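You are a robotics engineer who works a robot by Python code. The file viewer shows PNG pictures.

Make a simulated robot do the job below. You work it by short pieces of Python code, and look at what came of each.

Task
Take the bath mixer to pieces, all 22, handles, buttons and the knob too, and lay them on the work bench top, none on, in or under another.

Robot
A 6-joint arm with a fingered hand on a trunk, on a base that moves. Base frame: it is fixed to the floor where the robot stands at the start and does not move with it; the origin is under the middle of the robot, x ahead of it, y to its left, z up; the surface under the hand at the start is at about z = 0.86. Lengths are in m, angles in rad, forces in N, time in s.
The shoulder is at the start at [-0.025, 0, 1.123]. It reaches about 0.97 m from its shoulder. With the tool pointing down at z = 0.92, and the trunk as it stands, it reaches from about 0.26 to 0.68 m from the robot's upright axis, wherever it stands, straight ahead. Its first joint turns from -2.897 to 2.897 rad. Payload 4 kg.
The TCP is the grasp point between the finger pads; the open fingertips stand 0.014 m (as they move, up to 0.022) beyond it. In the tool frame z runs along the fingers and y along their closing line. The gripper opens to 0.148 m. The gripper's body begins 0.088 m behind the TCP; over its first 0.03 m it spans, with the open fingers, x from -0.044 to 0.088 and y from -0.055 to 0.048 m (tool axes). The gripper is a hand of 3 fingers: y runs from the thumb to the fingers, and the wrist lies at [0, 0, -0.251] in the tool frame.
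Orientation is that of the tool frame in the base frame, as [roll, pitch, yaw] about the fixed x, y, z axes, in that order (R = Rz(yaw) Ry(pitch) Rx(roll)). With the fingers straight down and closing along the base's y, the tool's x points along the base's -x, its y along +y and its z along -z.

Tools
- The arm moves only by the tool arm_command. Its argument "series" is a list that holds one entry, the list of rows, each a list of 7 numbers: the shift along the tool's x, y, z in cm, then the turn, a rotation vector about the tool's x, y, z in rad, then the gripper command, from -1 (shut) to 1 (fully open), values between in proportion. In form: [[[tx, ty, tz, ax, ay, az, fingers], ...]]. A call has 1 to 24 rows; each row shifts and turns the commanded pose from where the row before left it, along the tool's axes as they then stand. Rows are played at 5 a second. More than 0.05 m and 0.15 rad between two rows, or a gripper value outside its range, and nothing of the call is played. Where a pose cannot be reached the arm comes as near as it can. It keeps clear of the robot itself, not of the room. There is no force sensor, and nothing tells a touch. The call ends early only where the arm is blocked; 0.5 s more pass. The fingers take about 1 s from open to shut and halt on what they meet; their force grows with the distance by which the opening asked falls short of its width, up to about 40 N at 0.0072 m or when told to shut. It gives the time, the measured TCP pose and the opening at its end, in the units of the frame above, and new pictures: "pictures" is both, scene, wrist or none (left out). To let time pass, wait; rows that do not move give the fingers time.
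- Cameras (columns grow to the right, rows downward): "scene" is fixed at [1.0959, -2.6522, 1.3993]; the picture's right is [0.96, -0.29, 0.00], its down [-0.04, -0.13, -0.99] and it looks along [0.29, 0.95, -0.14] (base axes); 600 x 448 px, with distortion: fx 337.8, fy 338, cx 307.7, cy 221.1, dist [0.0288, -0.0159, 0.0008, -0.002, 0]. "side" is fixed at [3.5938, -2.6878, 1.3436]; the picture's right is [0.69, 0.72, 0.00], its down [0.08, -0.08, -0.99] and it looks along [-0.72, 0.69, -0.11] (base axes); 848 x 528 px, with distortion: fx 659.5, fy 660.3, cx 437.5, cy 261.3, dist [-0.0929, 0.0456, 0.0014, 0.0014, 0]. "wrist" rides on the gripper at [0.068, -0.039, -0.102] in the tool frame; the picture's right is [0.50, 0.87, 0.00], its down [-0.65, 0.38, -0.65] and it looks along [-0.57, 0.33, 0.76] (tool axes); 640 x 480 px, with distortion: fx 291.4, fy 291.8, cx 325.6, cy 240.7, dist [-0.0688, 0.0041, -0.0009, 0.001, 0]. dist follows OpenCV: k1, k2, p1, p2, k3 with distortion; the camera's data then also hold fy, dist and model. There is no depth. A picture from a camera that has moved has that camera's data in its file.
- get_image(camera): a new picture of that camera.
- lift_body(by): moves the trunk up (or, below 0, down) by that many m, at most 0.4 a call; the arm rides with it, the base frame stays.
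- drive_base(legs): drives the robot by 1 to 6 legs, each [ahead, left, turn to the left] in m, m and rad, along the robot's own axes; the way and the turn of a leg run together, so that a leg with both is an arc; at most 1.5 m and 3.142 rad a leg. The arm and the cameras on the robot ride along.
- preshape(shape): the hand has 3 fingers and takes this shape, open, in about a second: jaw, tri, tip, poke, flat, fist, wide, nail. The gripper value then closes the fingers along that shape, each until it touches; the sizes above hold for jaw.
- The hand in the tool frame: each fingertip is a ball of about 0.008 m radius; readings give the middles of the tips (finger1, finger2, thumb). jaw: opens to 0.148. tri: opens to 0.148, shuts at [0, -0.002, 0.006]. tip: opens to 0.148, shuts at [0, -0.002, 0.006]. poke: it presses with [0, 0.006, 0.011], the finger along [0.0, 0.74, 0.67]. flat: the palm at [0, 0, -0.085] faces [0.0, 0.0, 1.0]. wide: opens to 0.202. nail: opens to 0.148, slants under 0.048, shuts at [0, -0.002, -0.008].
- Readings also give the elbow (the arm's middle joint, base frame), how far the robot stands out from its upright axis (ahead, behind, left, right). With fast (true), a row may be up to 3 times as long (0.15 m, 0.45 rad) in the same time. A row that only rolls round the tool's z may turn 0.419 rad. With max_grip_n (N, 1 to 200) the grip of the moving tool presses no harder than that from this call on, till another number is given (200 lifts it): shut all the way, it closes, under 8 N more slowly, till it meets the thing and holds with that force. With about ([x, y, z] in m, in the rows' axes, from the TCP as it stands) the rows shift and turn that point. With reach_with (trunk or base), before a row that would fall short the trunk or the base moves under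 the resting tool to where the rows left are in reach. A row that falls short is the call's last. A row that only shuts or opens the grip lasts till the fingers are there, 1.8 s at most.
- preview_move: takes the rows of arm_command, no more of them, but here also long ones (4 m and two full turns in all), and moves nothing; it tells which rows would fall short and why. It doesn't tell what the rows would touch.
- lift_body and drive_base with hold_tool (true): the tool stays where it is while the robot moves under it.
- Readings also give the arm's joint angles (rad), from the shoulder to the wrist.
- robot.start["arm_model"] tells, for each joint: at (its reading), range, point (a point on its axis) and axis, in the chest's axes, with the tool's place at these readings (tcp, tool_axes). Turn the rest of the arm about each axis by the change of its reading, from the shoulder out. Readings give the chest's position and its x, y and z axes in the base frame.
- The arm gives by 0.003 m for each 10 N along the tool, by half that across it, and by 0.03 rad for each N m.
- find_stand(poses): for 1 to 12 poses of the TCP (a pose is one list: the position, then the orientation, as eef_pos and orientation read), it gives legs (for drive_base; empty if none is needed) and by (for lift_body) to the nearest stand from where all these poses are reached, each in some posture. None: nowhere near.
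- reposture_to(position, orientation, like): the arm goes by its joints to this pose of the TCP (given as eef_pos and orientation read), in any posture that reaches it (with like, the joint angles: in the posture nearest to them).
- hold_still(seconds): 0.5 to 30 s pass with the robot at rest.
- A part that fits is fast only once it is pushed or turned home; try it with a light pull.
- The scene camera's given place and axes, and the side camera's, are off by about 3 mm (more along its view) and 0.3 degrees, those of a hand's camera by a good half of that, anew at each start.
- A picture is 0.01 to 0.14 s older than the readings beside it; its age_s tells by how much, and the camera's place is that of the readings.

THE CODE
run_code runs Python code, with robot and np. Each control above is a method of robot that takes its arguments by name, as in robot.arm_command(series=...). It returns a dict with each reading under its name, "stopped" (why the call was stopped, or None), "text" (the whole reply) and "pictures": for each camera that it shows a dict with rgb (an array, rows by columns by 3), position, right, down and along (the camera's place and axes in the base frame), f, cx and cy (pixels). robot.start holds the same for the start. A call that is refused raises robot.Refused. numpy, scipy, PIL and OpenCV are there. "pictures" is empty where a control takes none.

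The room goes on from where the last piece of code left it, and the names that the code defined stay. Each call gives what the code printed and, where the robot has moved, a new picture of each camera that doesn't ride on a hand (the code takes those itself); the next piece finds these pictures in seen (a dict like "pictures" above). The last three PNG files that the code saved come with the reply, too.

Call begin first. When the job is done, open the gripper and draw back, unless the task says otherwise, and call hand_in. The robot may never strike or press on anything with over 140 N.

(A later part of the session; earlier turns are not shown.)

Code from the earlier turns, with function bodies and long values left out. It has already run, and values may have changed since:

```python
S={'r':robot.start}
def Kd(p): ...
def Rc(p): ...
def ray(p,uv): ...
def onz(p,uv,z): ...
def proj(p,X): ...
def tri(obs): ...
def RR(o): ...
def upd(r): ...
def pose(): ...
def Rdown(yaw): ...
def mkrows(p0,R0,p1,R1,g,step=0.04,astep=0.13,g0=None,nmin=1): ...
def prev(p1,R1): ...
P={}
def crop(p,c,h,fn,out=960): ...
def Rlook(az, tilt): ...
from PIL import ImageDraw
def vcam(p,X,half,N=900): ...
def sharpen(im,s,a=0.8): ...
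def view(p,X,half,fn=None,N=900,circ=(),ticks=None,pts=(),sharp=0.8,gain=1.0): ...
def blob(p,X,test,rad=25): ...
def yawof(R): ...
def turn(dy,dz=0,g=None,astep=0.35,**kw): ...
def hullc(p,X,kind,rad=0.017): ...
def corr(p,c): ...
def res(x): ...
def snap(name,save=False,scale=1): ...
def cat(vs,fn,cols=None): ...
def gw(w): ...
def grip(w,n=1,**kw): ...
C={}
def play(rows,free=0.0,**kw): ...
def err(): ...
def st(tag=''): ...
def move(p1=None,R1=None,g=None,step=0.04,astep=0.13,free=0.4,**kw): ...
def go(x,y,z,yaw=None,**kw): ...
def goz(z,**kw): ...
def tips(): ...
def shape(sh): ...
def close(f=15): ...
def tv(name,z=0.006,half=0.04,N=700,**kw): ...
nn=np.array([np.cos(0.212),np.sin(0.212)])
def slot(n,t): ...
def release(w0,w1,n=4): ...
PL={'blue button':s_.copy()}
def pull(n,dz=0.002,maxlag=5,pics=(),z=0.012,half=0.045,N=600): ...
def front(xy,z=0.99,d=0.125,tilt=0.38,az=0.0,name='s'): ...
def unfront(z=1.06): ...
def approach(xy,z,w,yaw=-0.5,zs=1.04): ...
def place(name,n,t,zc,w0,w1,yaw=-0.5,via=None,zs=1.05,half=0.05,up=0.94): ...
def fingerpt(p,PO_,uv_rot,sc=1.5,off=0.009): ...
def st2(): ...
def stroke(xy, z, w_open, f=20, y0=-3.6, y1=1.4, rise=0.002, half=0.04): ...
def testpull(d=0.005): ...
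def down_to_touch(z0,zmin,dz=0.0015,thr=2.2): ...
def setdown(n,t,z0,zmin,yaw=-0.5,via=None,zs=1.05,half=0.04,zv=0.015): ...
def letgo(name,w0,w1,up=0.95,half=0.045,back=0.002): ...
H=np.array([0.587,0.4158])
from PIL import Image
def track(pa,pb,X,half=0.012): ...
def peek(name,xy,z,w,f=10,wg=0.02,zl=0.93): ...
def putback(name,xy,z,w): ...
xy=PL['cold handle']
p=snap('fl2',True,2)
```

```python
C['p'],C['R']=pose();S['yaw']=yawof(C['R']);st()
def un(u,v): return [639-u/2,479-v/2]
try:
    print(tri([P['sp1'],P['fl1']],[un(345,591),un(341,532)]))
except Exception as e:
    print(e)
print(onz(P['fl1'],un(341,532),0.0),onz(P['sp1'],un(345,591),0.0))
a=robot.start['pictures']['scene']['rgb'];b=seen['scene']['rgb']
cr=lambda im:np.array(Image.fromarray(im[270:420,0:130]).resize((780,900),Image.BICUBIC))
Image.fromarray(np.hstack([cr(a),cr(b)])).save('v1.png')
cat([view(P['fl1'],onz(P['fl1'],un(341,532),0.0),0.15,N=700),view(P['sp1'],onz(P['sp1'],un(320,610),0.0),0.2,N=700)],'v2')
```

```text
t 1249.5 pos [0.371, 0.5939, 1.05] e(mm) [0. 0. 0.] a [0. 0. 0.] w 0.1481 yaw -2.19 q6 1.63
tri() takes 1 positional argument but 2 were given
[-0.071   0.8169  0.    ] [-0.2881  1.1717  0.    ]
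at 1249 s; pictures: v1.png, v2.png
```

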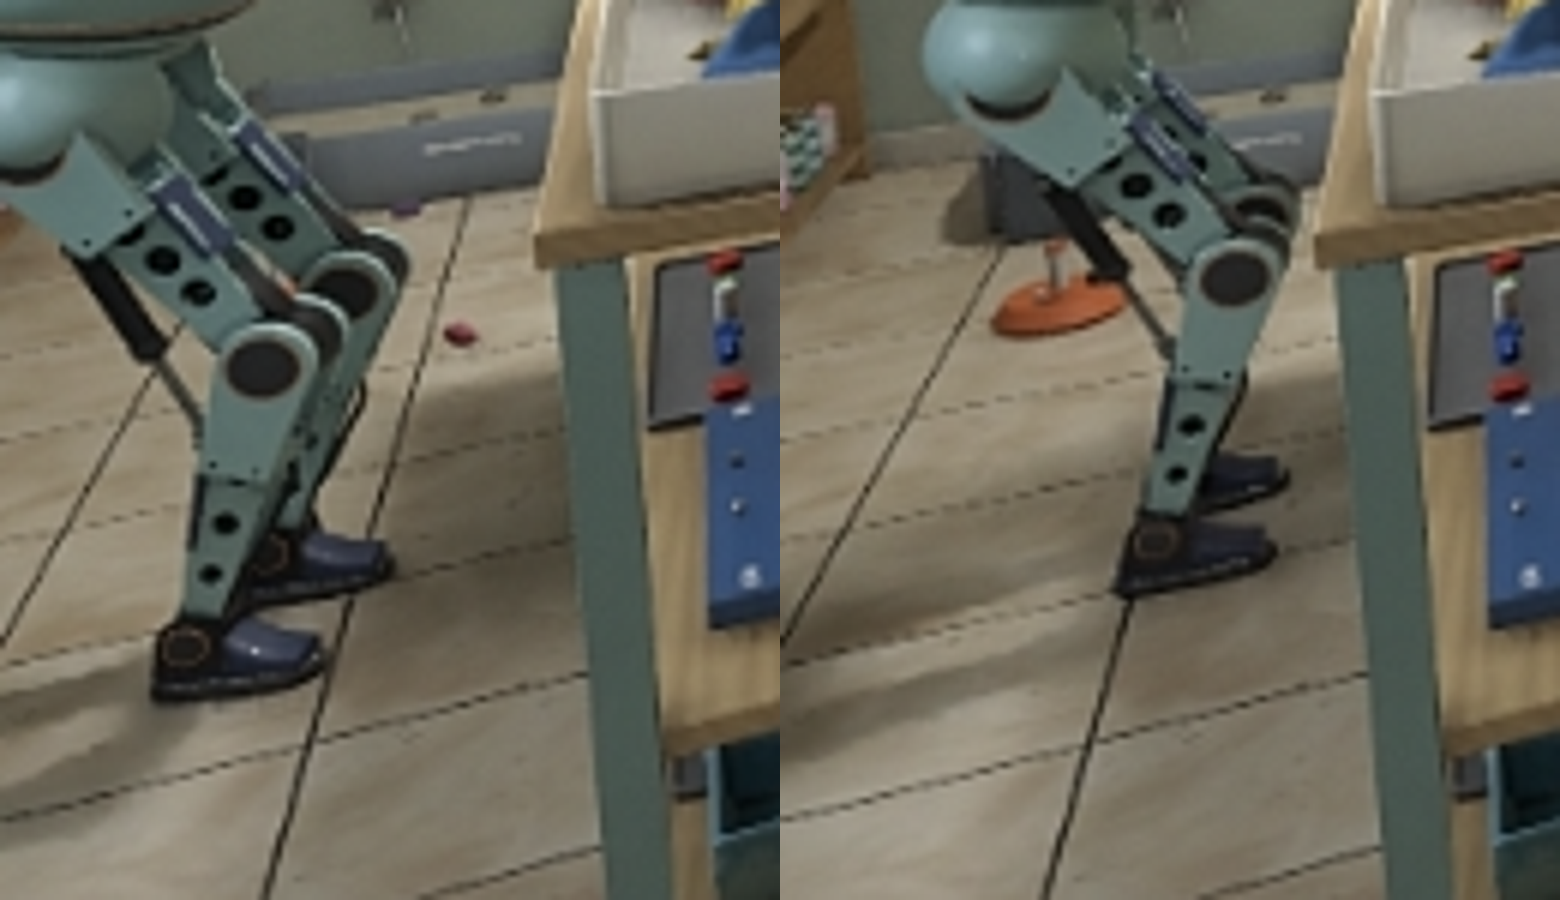

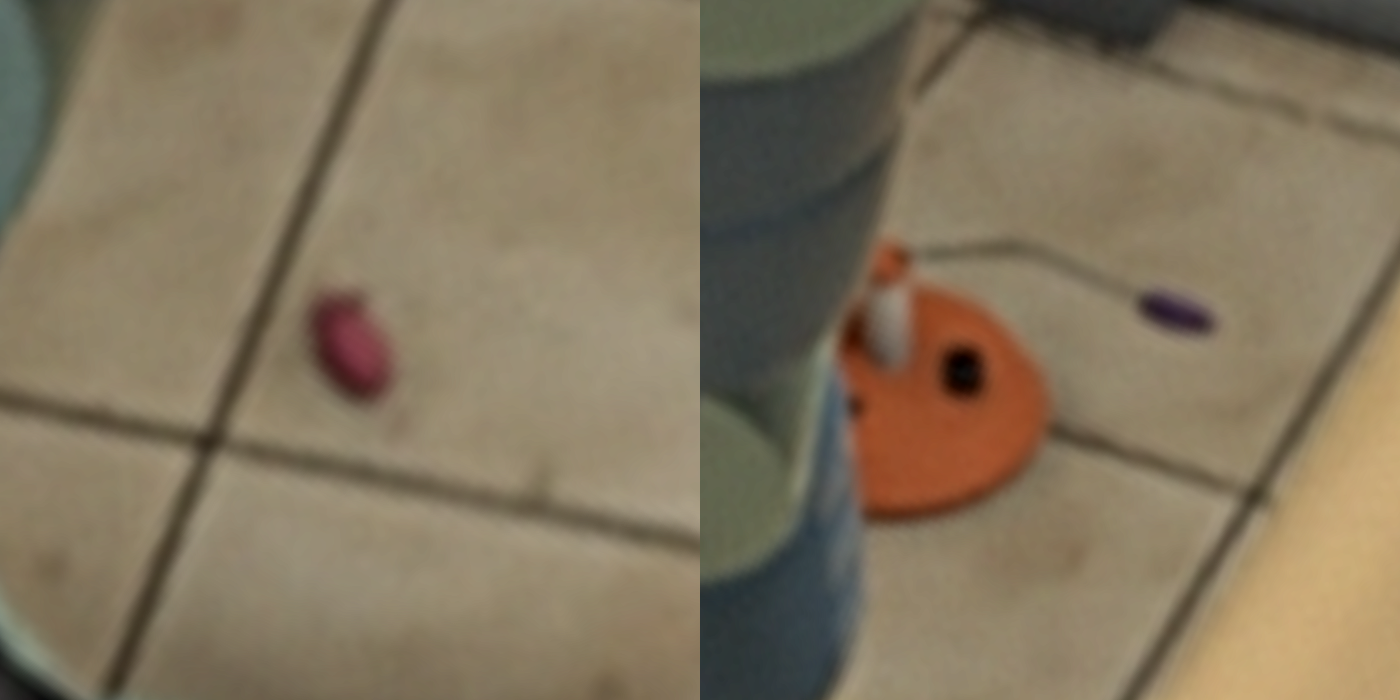

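```python
go(0.45,0.52,1.05,-1.6,free=1.0);st()
go(*H,1.05,-1.05,free=1.0);st()
grip(0.068)
go(*H,0.97,step=0.02);go(*H,0.95,step=0.01);st()
va=tv('g',0.01,0.06,N=700)
go(*H,0.933,step=0.006,free=0);st()
vb=tv('g',0.01,0.06,N=700)
cat([va,vb],'v1')
p=snap('hp',True,2)
```

```text
t 1250.9 pos [0.4473, 0.5171, 1.0485] e(mm) [0. 0. 0.] a [-0.  0. -0.] w 0.1481 yaw -1.60 q6 0.80
 t 1252.5 pos [0.588, 0.4152, 1.0508] e(mm) [0. 0. 0.] a [ 0. -0.  0.] w 0.1481 yaw -1.05 q6 -0.09
 t 1256.7 pos [0.586, 0.4166, 0.9499] e(mm) [-0.6  0.5 -0.1] a [-0.001  0.002 -0.001] w 0.0681 yaw -1.05 q6 -0.07
 t 1257.6 pos [0.5872, 0.416, 0.932] e(mm) [ 0.2  0.2 -1. ] a [-0.002  0.003 -0.001] w 0.0681 yaw -1.05 q6 -0.07
at 1258 s; pictures: scene, side, v1.png, hp.png
```

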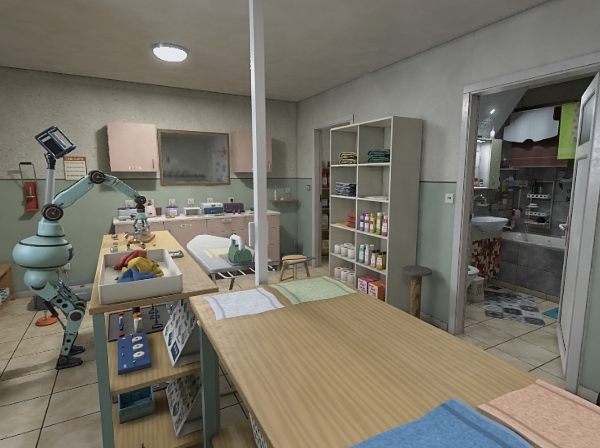

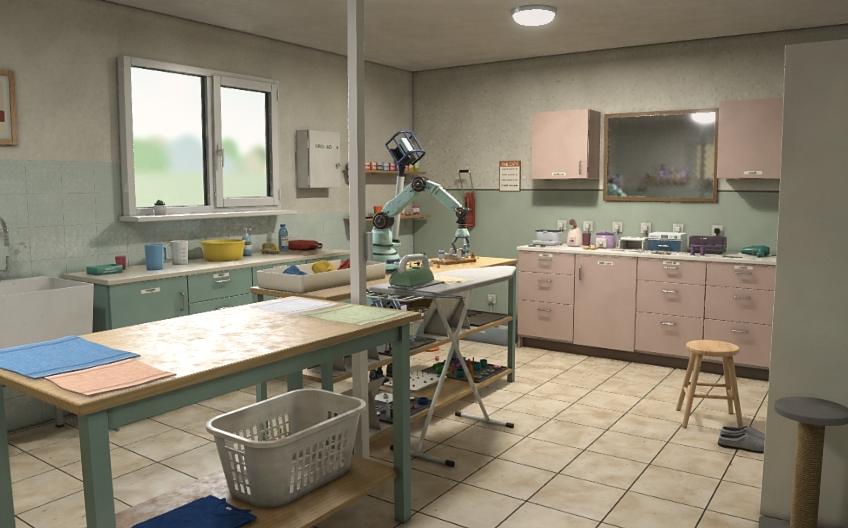

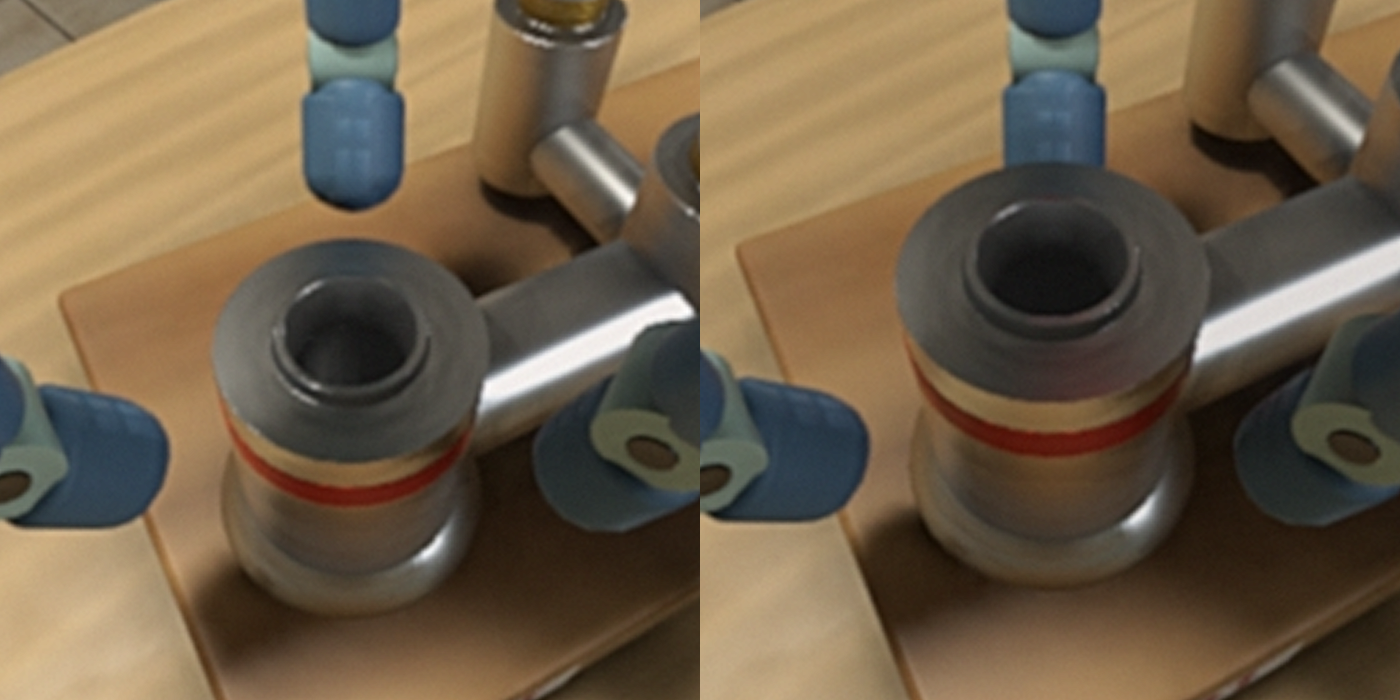

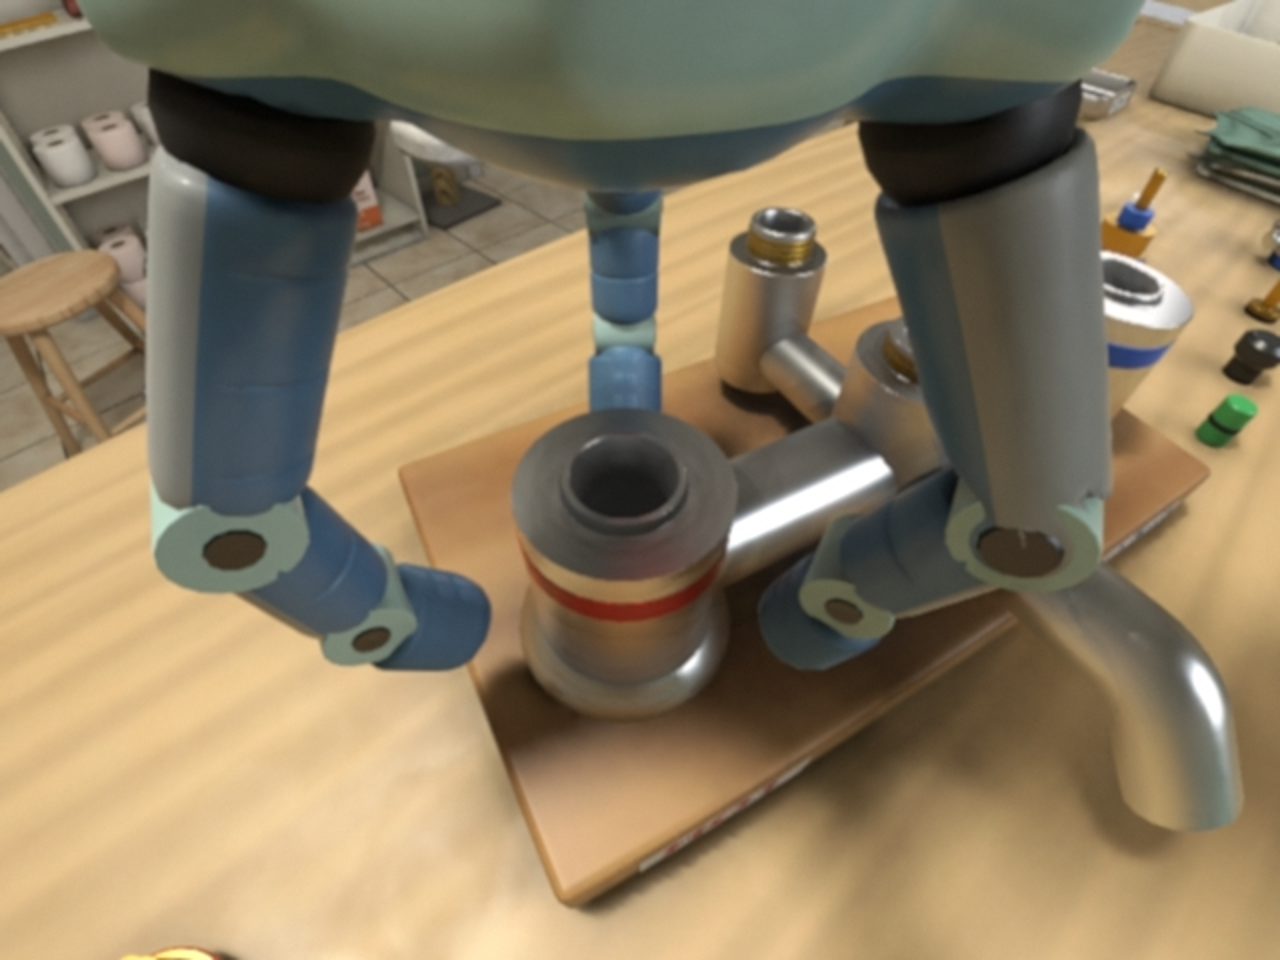

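```python
close(7);close(35)
p0=snap('hp0');z0=S['r']['eef_pos'][2]
for i in range(11):
    goz(C['p'][2]+0.0015);e=err()[0];print('cmd %.4f rise %.1f e'%(C['p'][2],(S['r']['eef_pos'][2]-z0)*1000),np.round(e,1),np.round(err()[1],3),S['r']['gripper_width'])
    if e[2]<-9 or S['r']['eef_pos'][2]-z0>0.007: break
p1=snap('hp1')
Image.fromarray(np.hstack([np.array(Image.fromarray(q['rgb']).rotate(180).crop((160,90,640,480)).resize((900,731),Image.BICUBIC)) for q in (p0,p1)])).save('v1.png')
d=np.abs(p0['rgb'].astype(int)-p1['rgb'].astype(int)).sum(2)
Image.fromarray(np.clip(d*2,0,255).astype(np.uint8)).rotate(180).resize((1280,960)).save('v2.png')
```

```text
closed t 1259.3 pos [0.5871, 0.4156, 0.9316] e(mm) [ 0.1 -0.2 -1.4] a [-0.002  0.003 -0.001] w 0.0421 yaw -1.05 q6 -0.07
  tips [[26.1, 15.9, 5.8], [-25.2, 14.7, 4.3], [0.1, -28.1, 6.1]]
closed t 1259.8 pos [0.5865, 0.4164, 0.9319] e(mm) [-0.5  0.6 -1.1] a [-0.003  0.005 -0.001] w 0.042 yaw -1.05 q6 -0.07
  tips [[25.2, 14.1, 4.2], [-24.5, 13.5, 5.2], [0.5, -26.8, 4.8]]
cmd 0.9345 rise 0.0 e [-0.7  0.5 -2.6] [-0.003  0.005 -0.001] 0.0426
cmd 0.9360 rise 0.1 e [-0.4  0.7 -4. ] [-0.003  0.005 -0.001] 0.0426
cmd 0.9375 rise 0.0 e [ 1.3  1.2 -5.6] [-0.003  0.005 -0.001] 0.0426
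cmd 0.9390 rise 1.4 e [ 2.3  0.9 -5.7] [-0.002  0.003 -0.001] 0.0424
cmd 0.9405 rise 2.7 e [ 1.6  0.1 -5.9] [-0.     0.004 -0.003] 0.0423
cmd 0.9420 rise 3.5 e [ 2.6  1.3 -6.6] [ 0.001  0.002 -0.003] 0.0423
cmd 0.9435 rise 11.1 e [ 4.   1.2 -0.5] [ 0.003  0.003 -0.004] 0.0421
at 1264 s; pictures: scene, side, v1.png, v2.png
```

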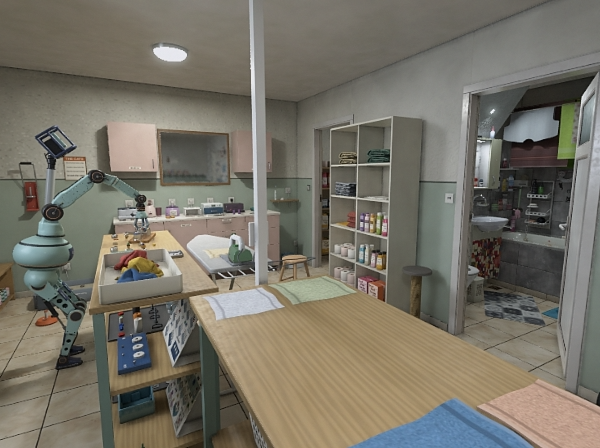

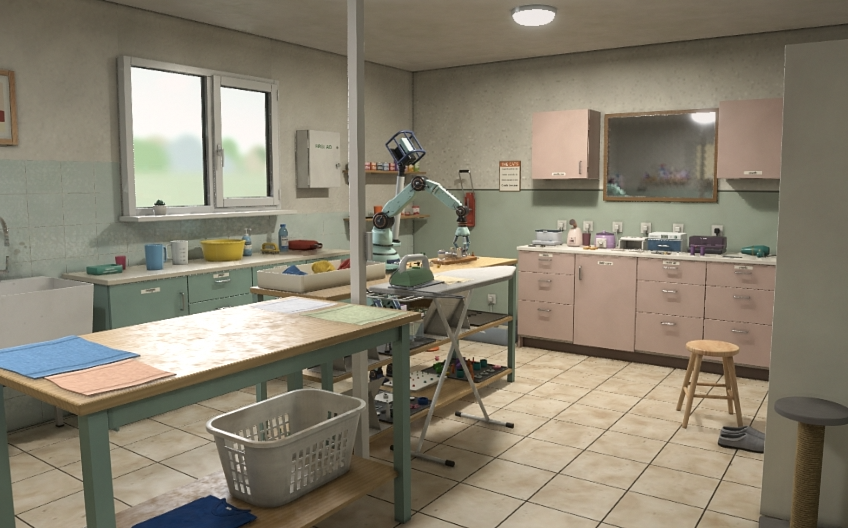

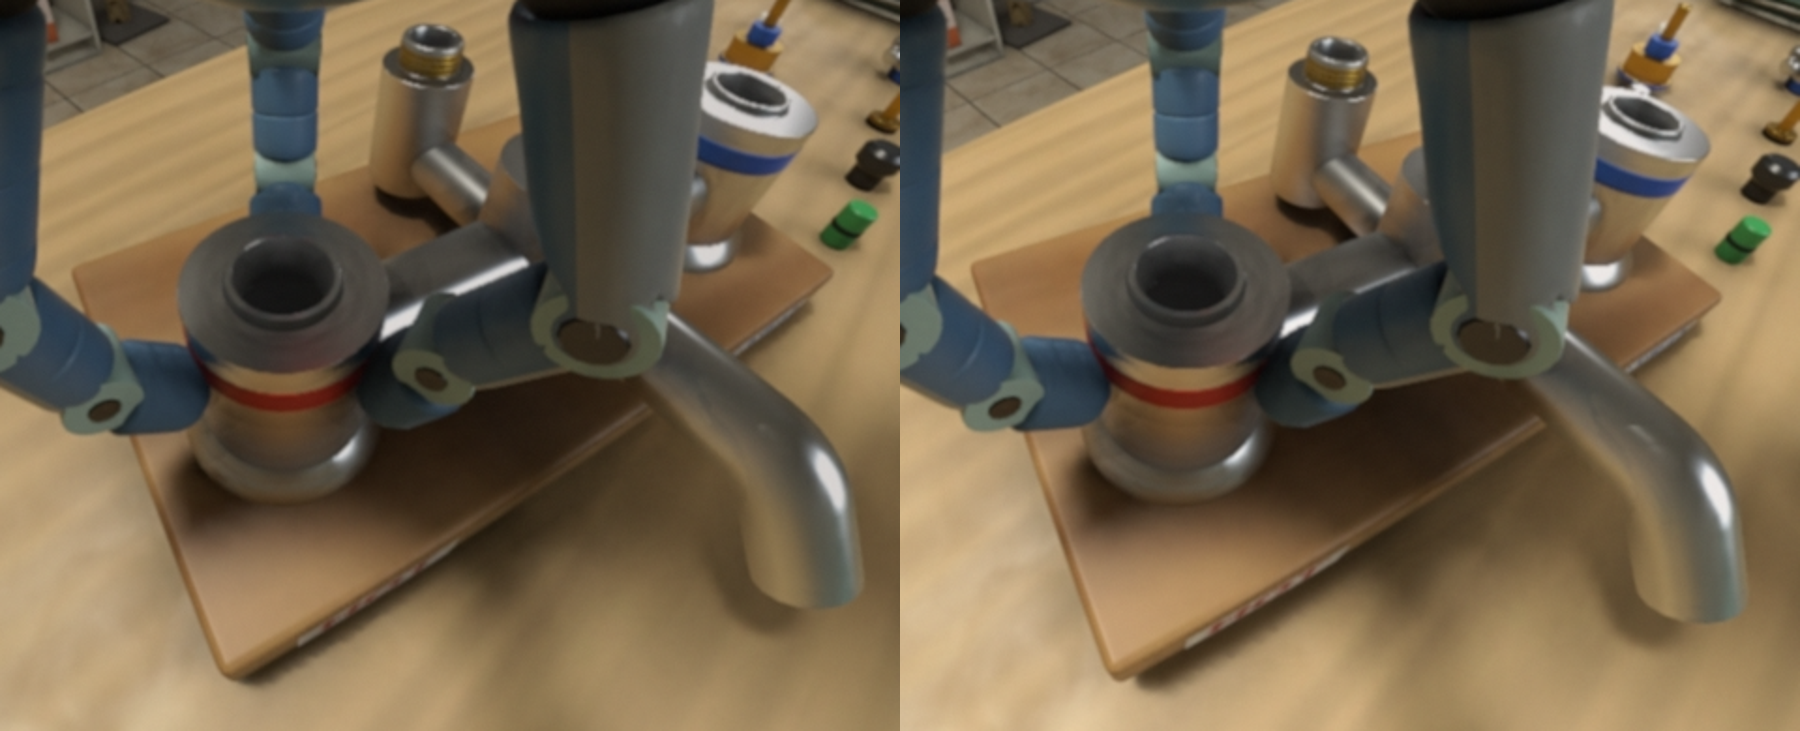

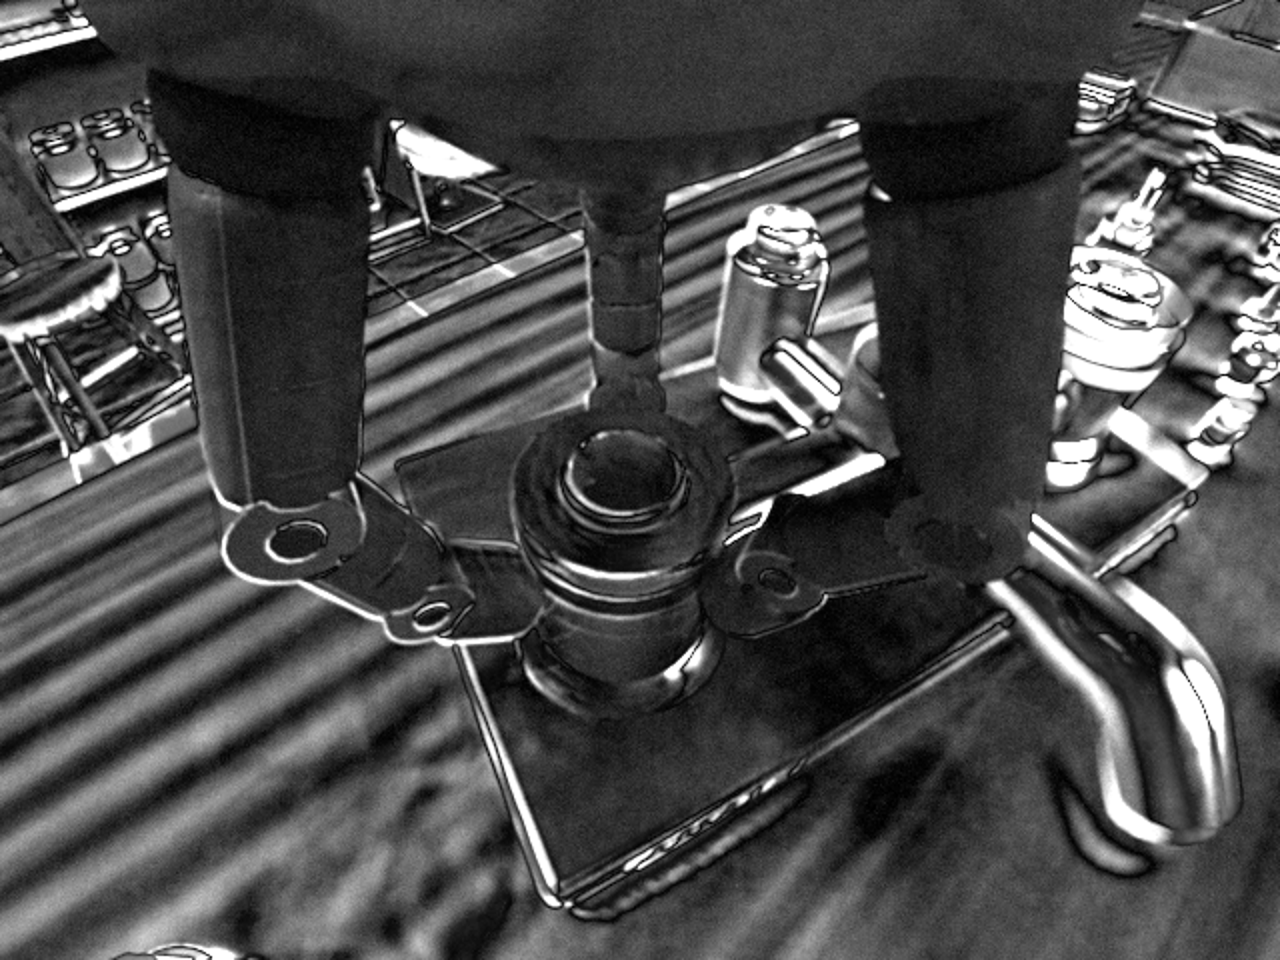

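```python
for i in range(14):
    goz(C['p'][2]-0.0012);e=err()[0];z=S['r']['eef_pos'][2];print('cmd %.4f rise %.1f e'%(C['p'][2],(z-z0)*1000),np.round(e,1))
    if C['p'][2]<z0+0.0005 and z<z0+0.001: break
    if e[2]>3: break
p2=snap('hp2')
d=np.abs(p0['rgb'].astype(int)-p2['rgb'].astype(int)).sum(2)
Image.fromarray(np.clip(d*2,0,255).astype(np.uint8)).rotate(180).resize((1280,960)).save('v2.png')
```

```text
cmd 0.9423 rise 10.3 e [ 1.4  0.8 -0.1]
cmd 0.9411 rise 9.0 e [ 0.9  0.8 -0.2]
cmd 0.9399 rise 7.8 e [ 1.1  3.  -0.2]
cmd 0.9387 rise 7.7 e [1.3 3.  0.9]
cmd 0.9375 rise 7.0 e [1.3 2.9 1.4]
cmd 0.9363 rise 5.0 e [0.4 1.9 0.6]
cmd 0.9351 rise 5.2 e [0.3 3.7 2. ]
cmd 0.9339 rise 2.0 e [0.8 2.7 0. ]
cmd 0.9327 rise 1.2 e [0.9 2.  0.4]
cmd 0.9315 rise 0.1 e [1.3 2.7 0.5]
at 1271 s; pictures: scene, side, v2.png
```

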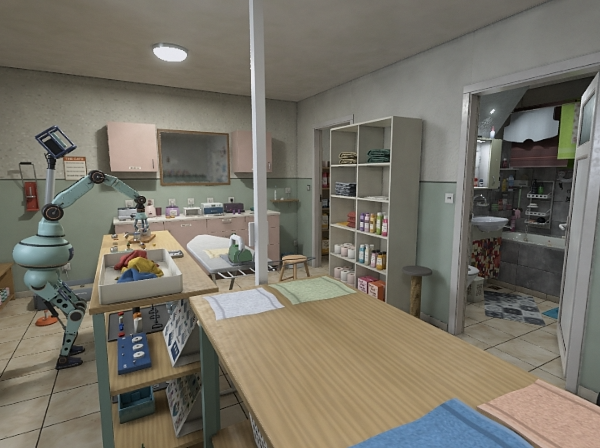

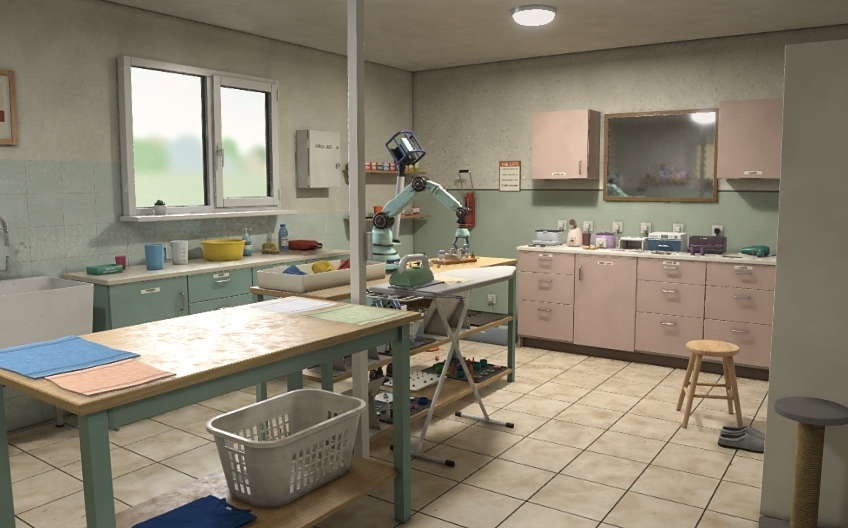

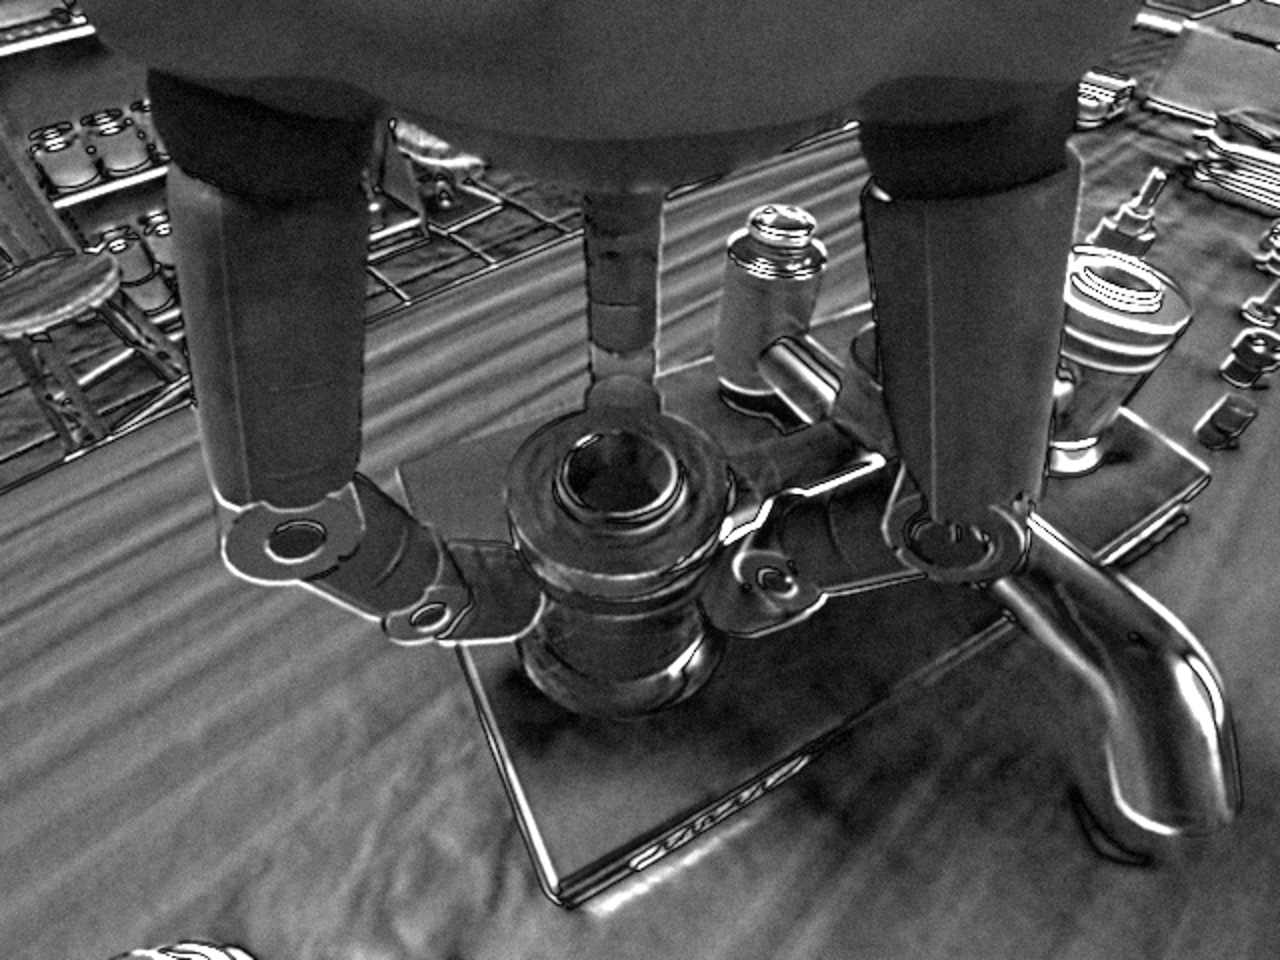

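```python
for i in range(4):
    goz(C['p'][2]-0.001);e=err()[0];z=S['r']['eef_pos'][2];print('cmd %.4f rise %.1f e'%(C['p'][2],(z-z0)*1000),np.round(e,1))
    if e[2]>2.3: break
release(0.043,0.07,6)
goz(0.97,step=0.01);goz(1.06,step=0.03);st()
grip(0.148)
go(*slot(0.56,0.43),1.10,-0.31,free=1.0);st()
pL=snap('fL',True,2)
go(*slot(0.57,-0.06),1.12,-0.31,free=1.0);st()
pR=snap('fR',True,2)
```

```text
cmd 0.9305 rise 0.8 e [0.6 1.5 2.2]
cmd 0.9295 rise 0.7 e [0.5 1.5 3.1]
released t 1274.9 pos [0.588, 0.416, 0.9301] e(mm) [1.  0.2 0.6] a [ 0.001 -0.004 -0.001] w 0.0697 yaw -1.05 q6 -0.07
 t 1277.5 pos [0.5887, 0.4166, 1.0613] e(mm) [1.7 0.8 1.3] a [ 0.001 -0.004 -0.001] w 0.0696 yaw -1.05 q6 -0.08
 t 1280.5 pos [0.4568, 0.5386, 1.1] e(mm) [0. 0. 0.] a [ 0.  0. -0.] w 0.1475 yaw -0.31 q6 -0.46
big err [ 0.0022  0.0015 -0.0055] [-0.0066  0.003  -0.0054]
 t 1283.6 pos [0.5721, 0.0628, 1.1145] e(mm) [0. 0. 0.] a [-0.  0. -0.] w 0.1475 yaw -0.30 q6 -1.55
at 1284 s; pictures: scene, side, fL.png, fR.png
```

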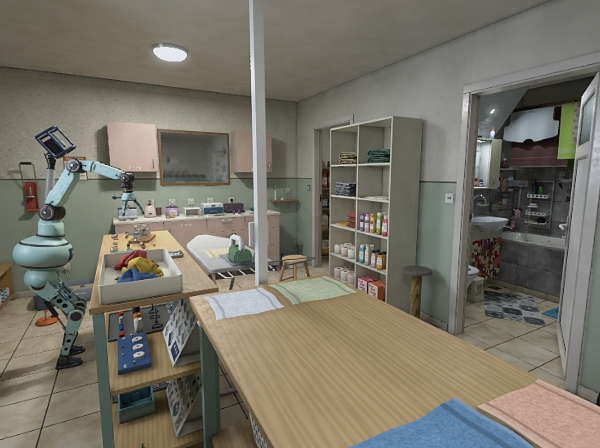

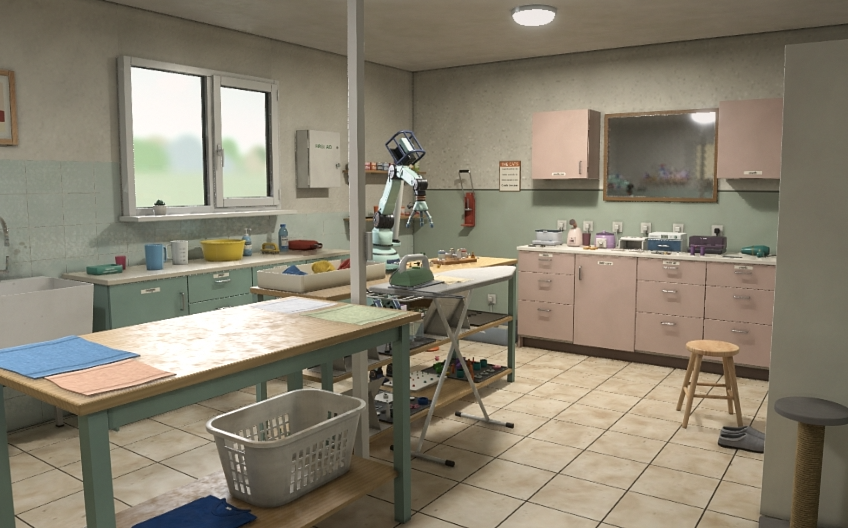

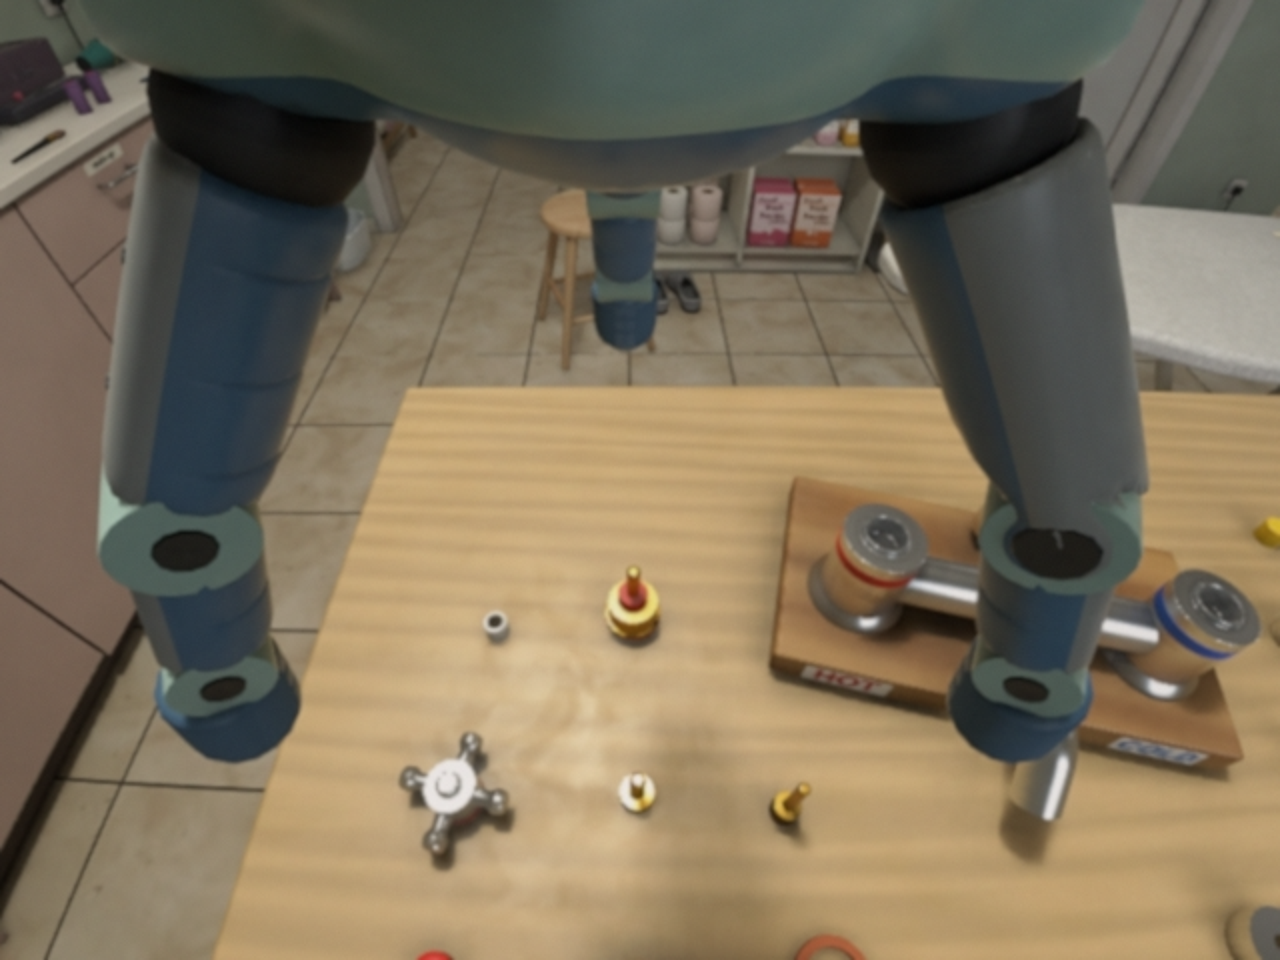

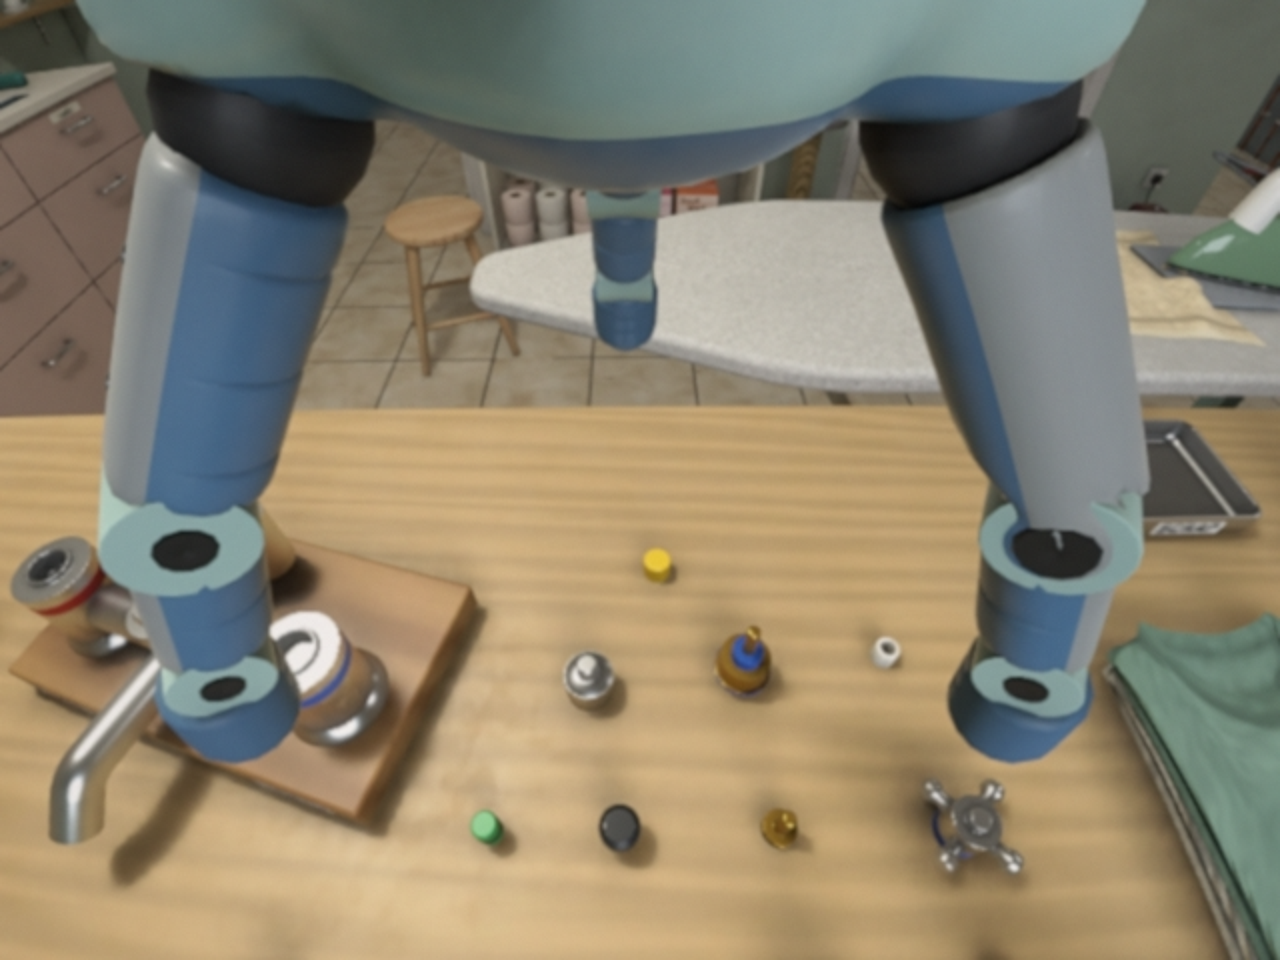

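```python
go(*slot(0.48,-0.06),1.16,-0.31,free=1.0);st()
pR=snap('fR',True,2)
go(*slot(0.48,0.40),1.16,-0.31,free=1.0);st()
pL=snap('fL',True,2)
go(*slot(0.47,0.17),1.2,-0.31,free=1.0);st()
robot.hold_still(seconds=2)
pM=snap('fM')
import itertools
dmin=min((np.linalg.norm(PL[a]-PL[b]),a,b) for a,b in itertools.combinations(PL,2));print(len(PL),dmin)
im=Image.fromarray(pM['rgb']).rotate(180).resize((1600,1200),Image.BICUBIC);dr=ImageDraw.Draw(im)
for i,k in enumerate(PL):
    u=proj(pM,np.array([*PL[k],0.865]));u=np.array(u).ravel();x,y=(639-u[0])*2.5,(479-u[1])*2.5
    dr.ellipse([x-30,y-30,x+30,y+30],outline=(0,255,0));dr.text((x-25,y+32),k,fill=(0,0,0))
im.save('v1.png')
```

```text
t 1284.7 pos [0.4812, 0.0409, 1.16] e(mm) [0. 0. 0.] a [-0. -0.  0.] w 0.1475 yaw -0.31 q6 -1.66
 t 1287.7 pos [0.383, 0.4941, 1.1621] e(mm) [0. 0. 0.] a [-0.  0.  0.] w 0.1475 yaw -0.31 q6 -0.41
big err [ 0.0042  0.0012 -0.0034] [-0.0026  0.002   0.0066]
 t 1289.5 pos [0.4279, 0.2663, 1.1966] e(mm) [0. 0. 0.] a [-0.  0. -0.] w 0.1475 yaw -0.32 q6 -1.03
21 (np.float64(0.06999999999999999), 'knob', 'check valve')
at 1292 s; pictures: scene, side, fR.png, fL.png, v1.png
```

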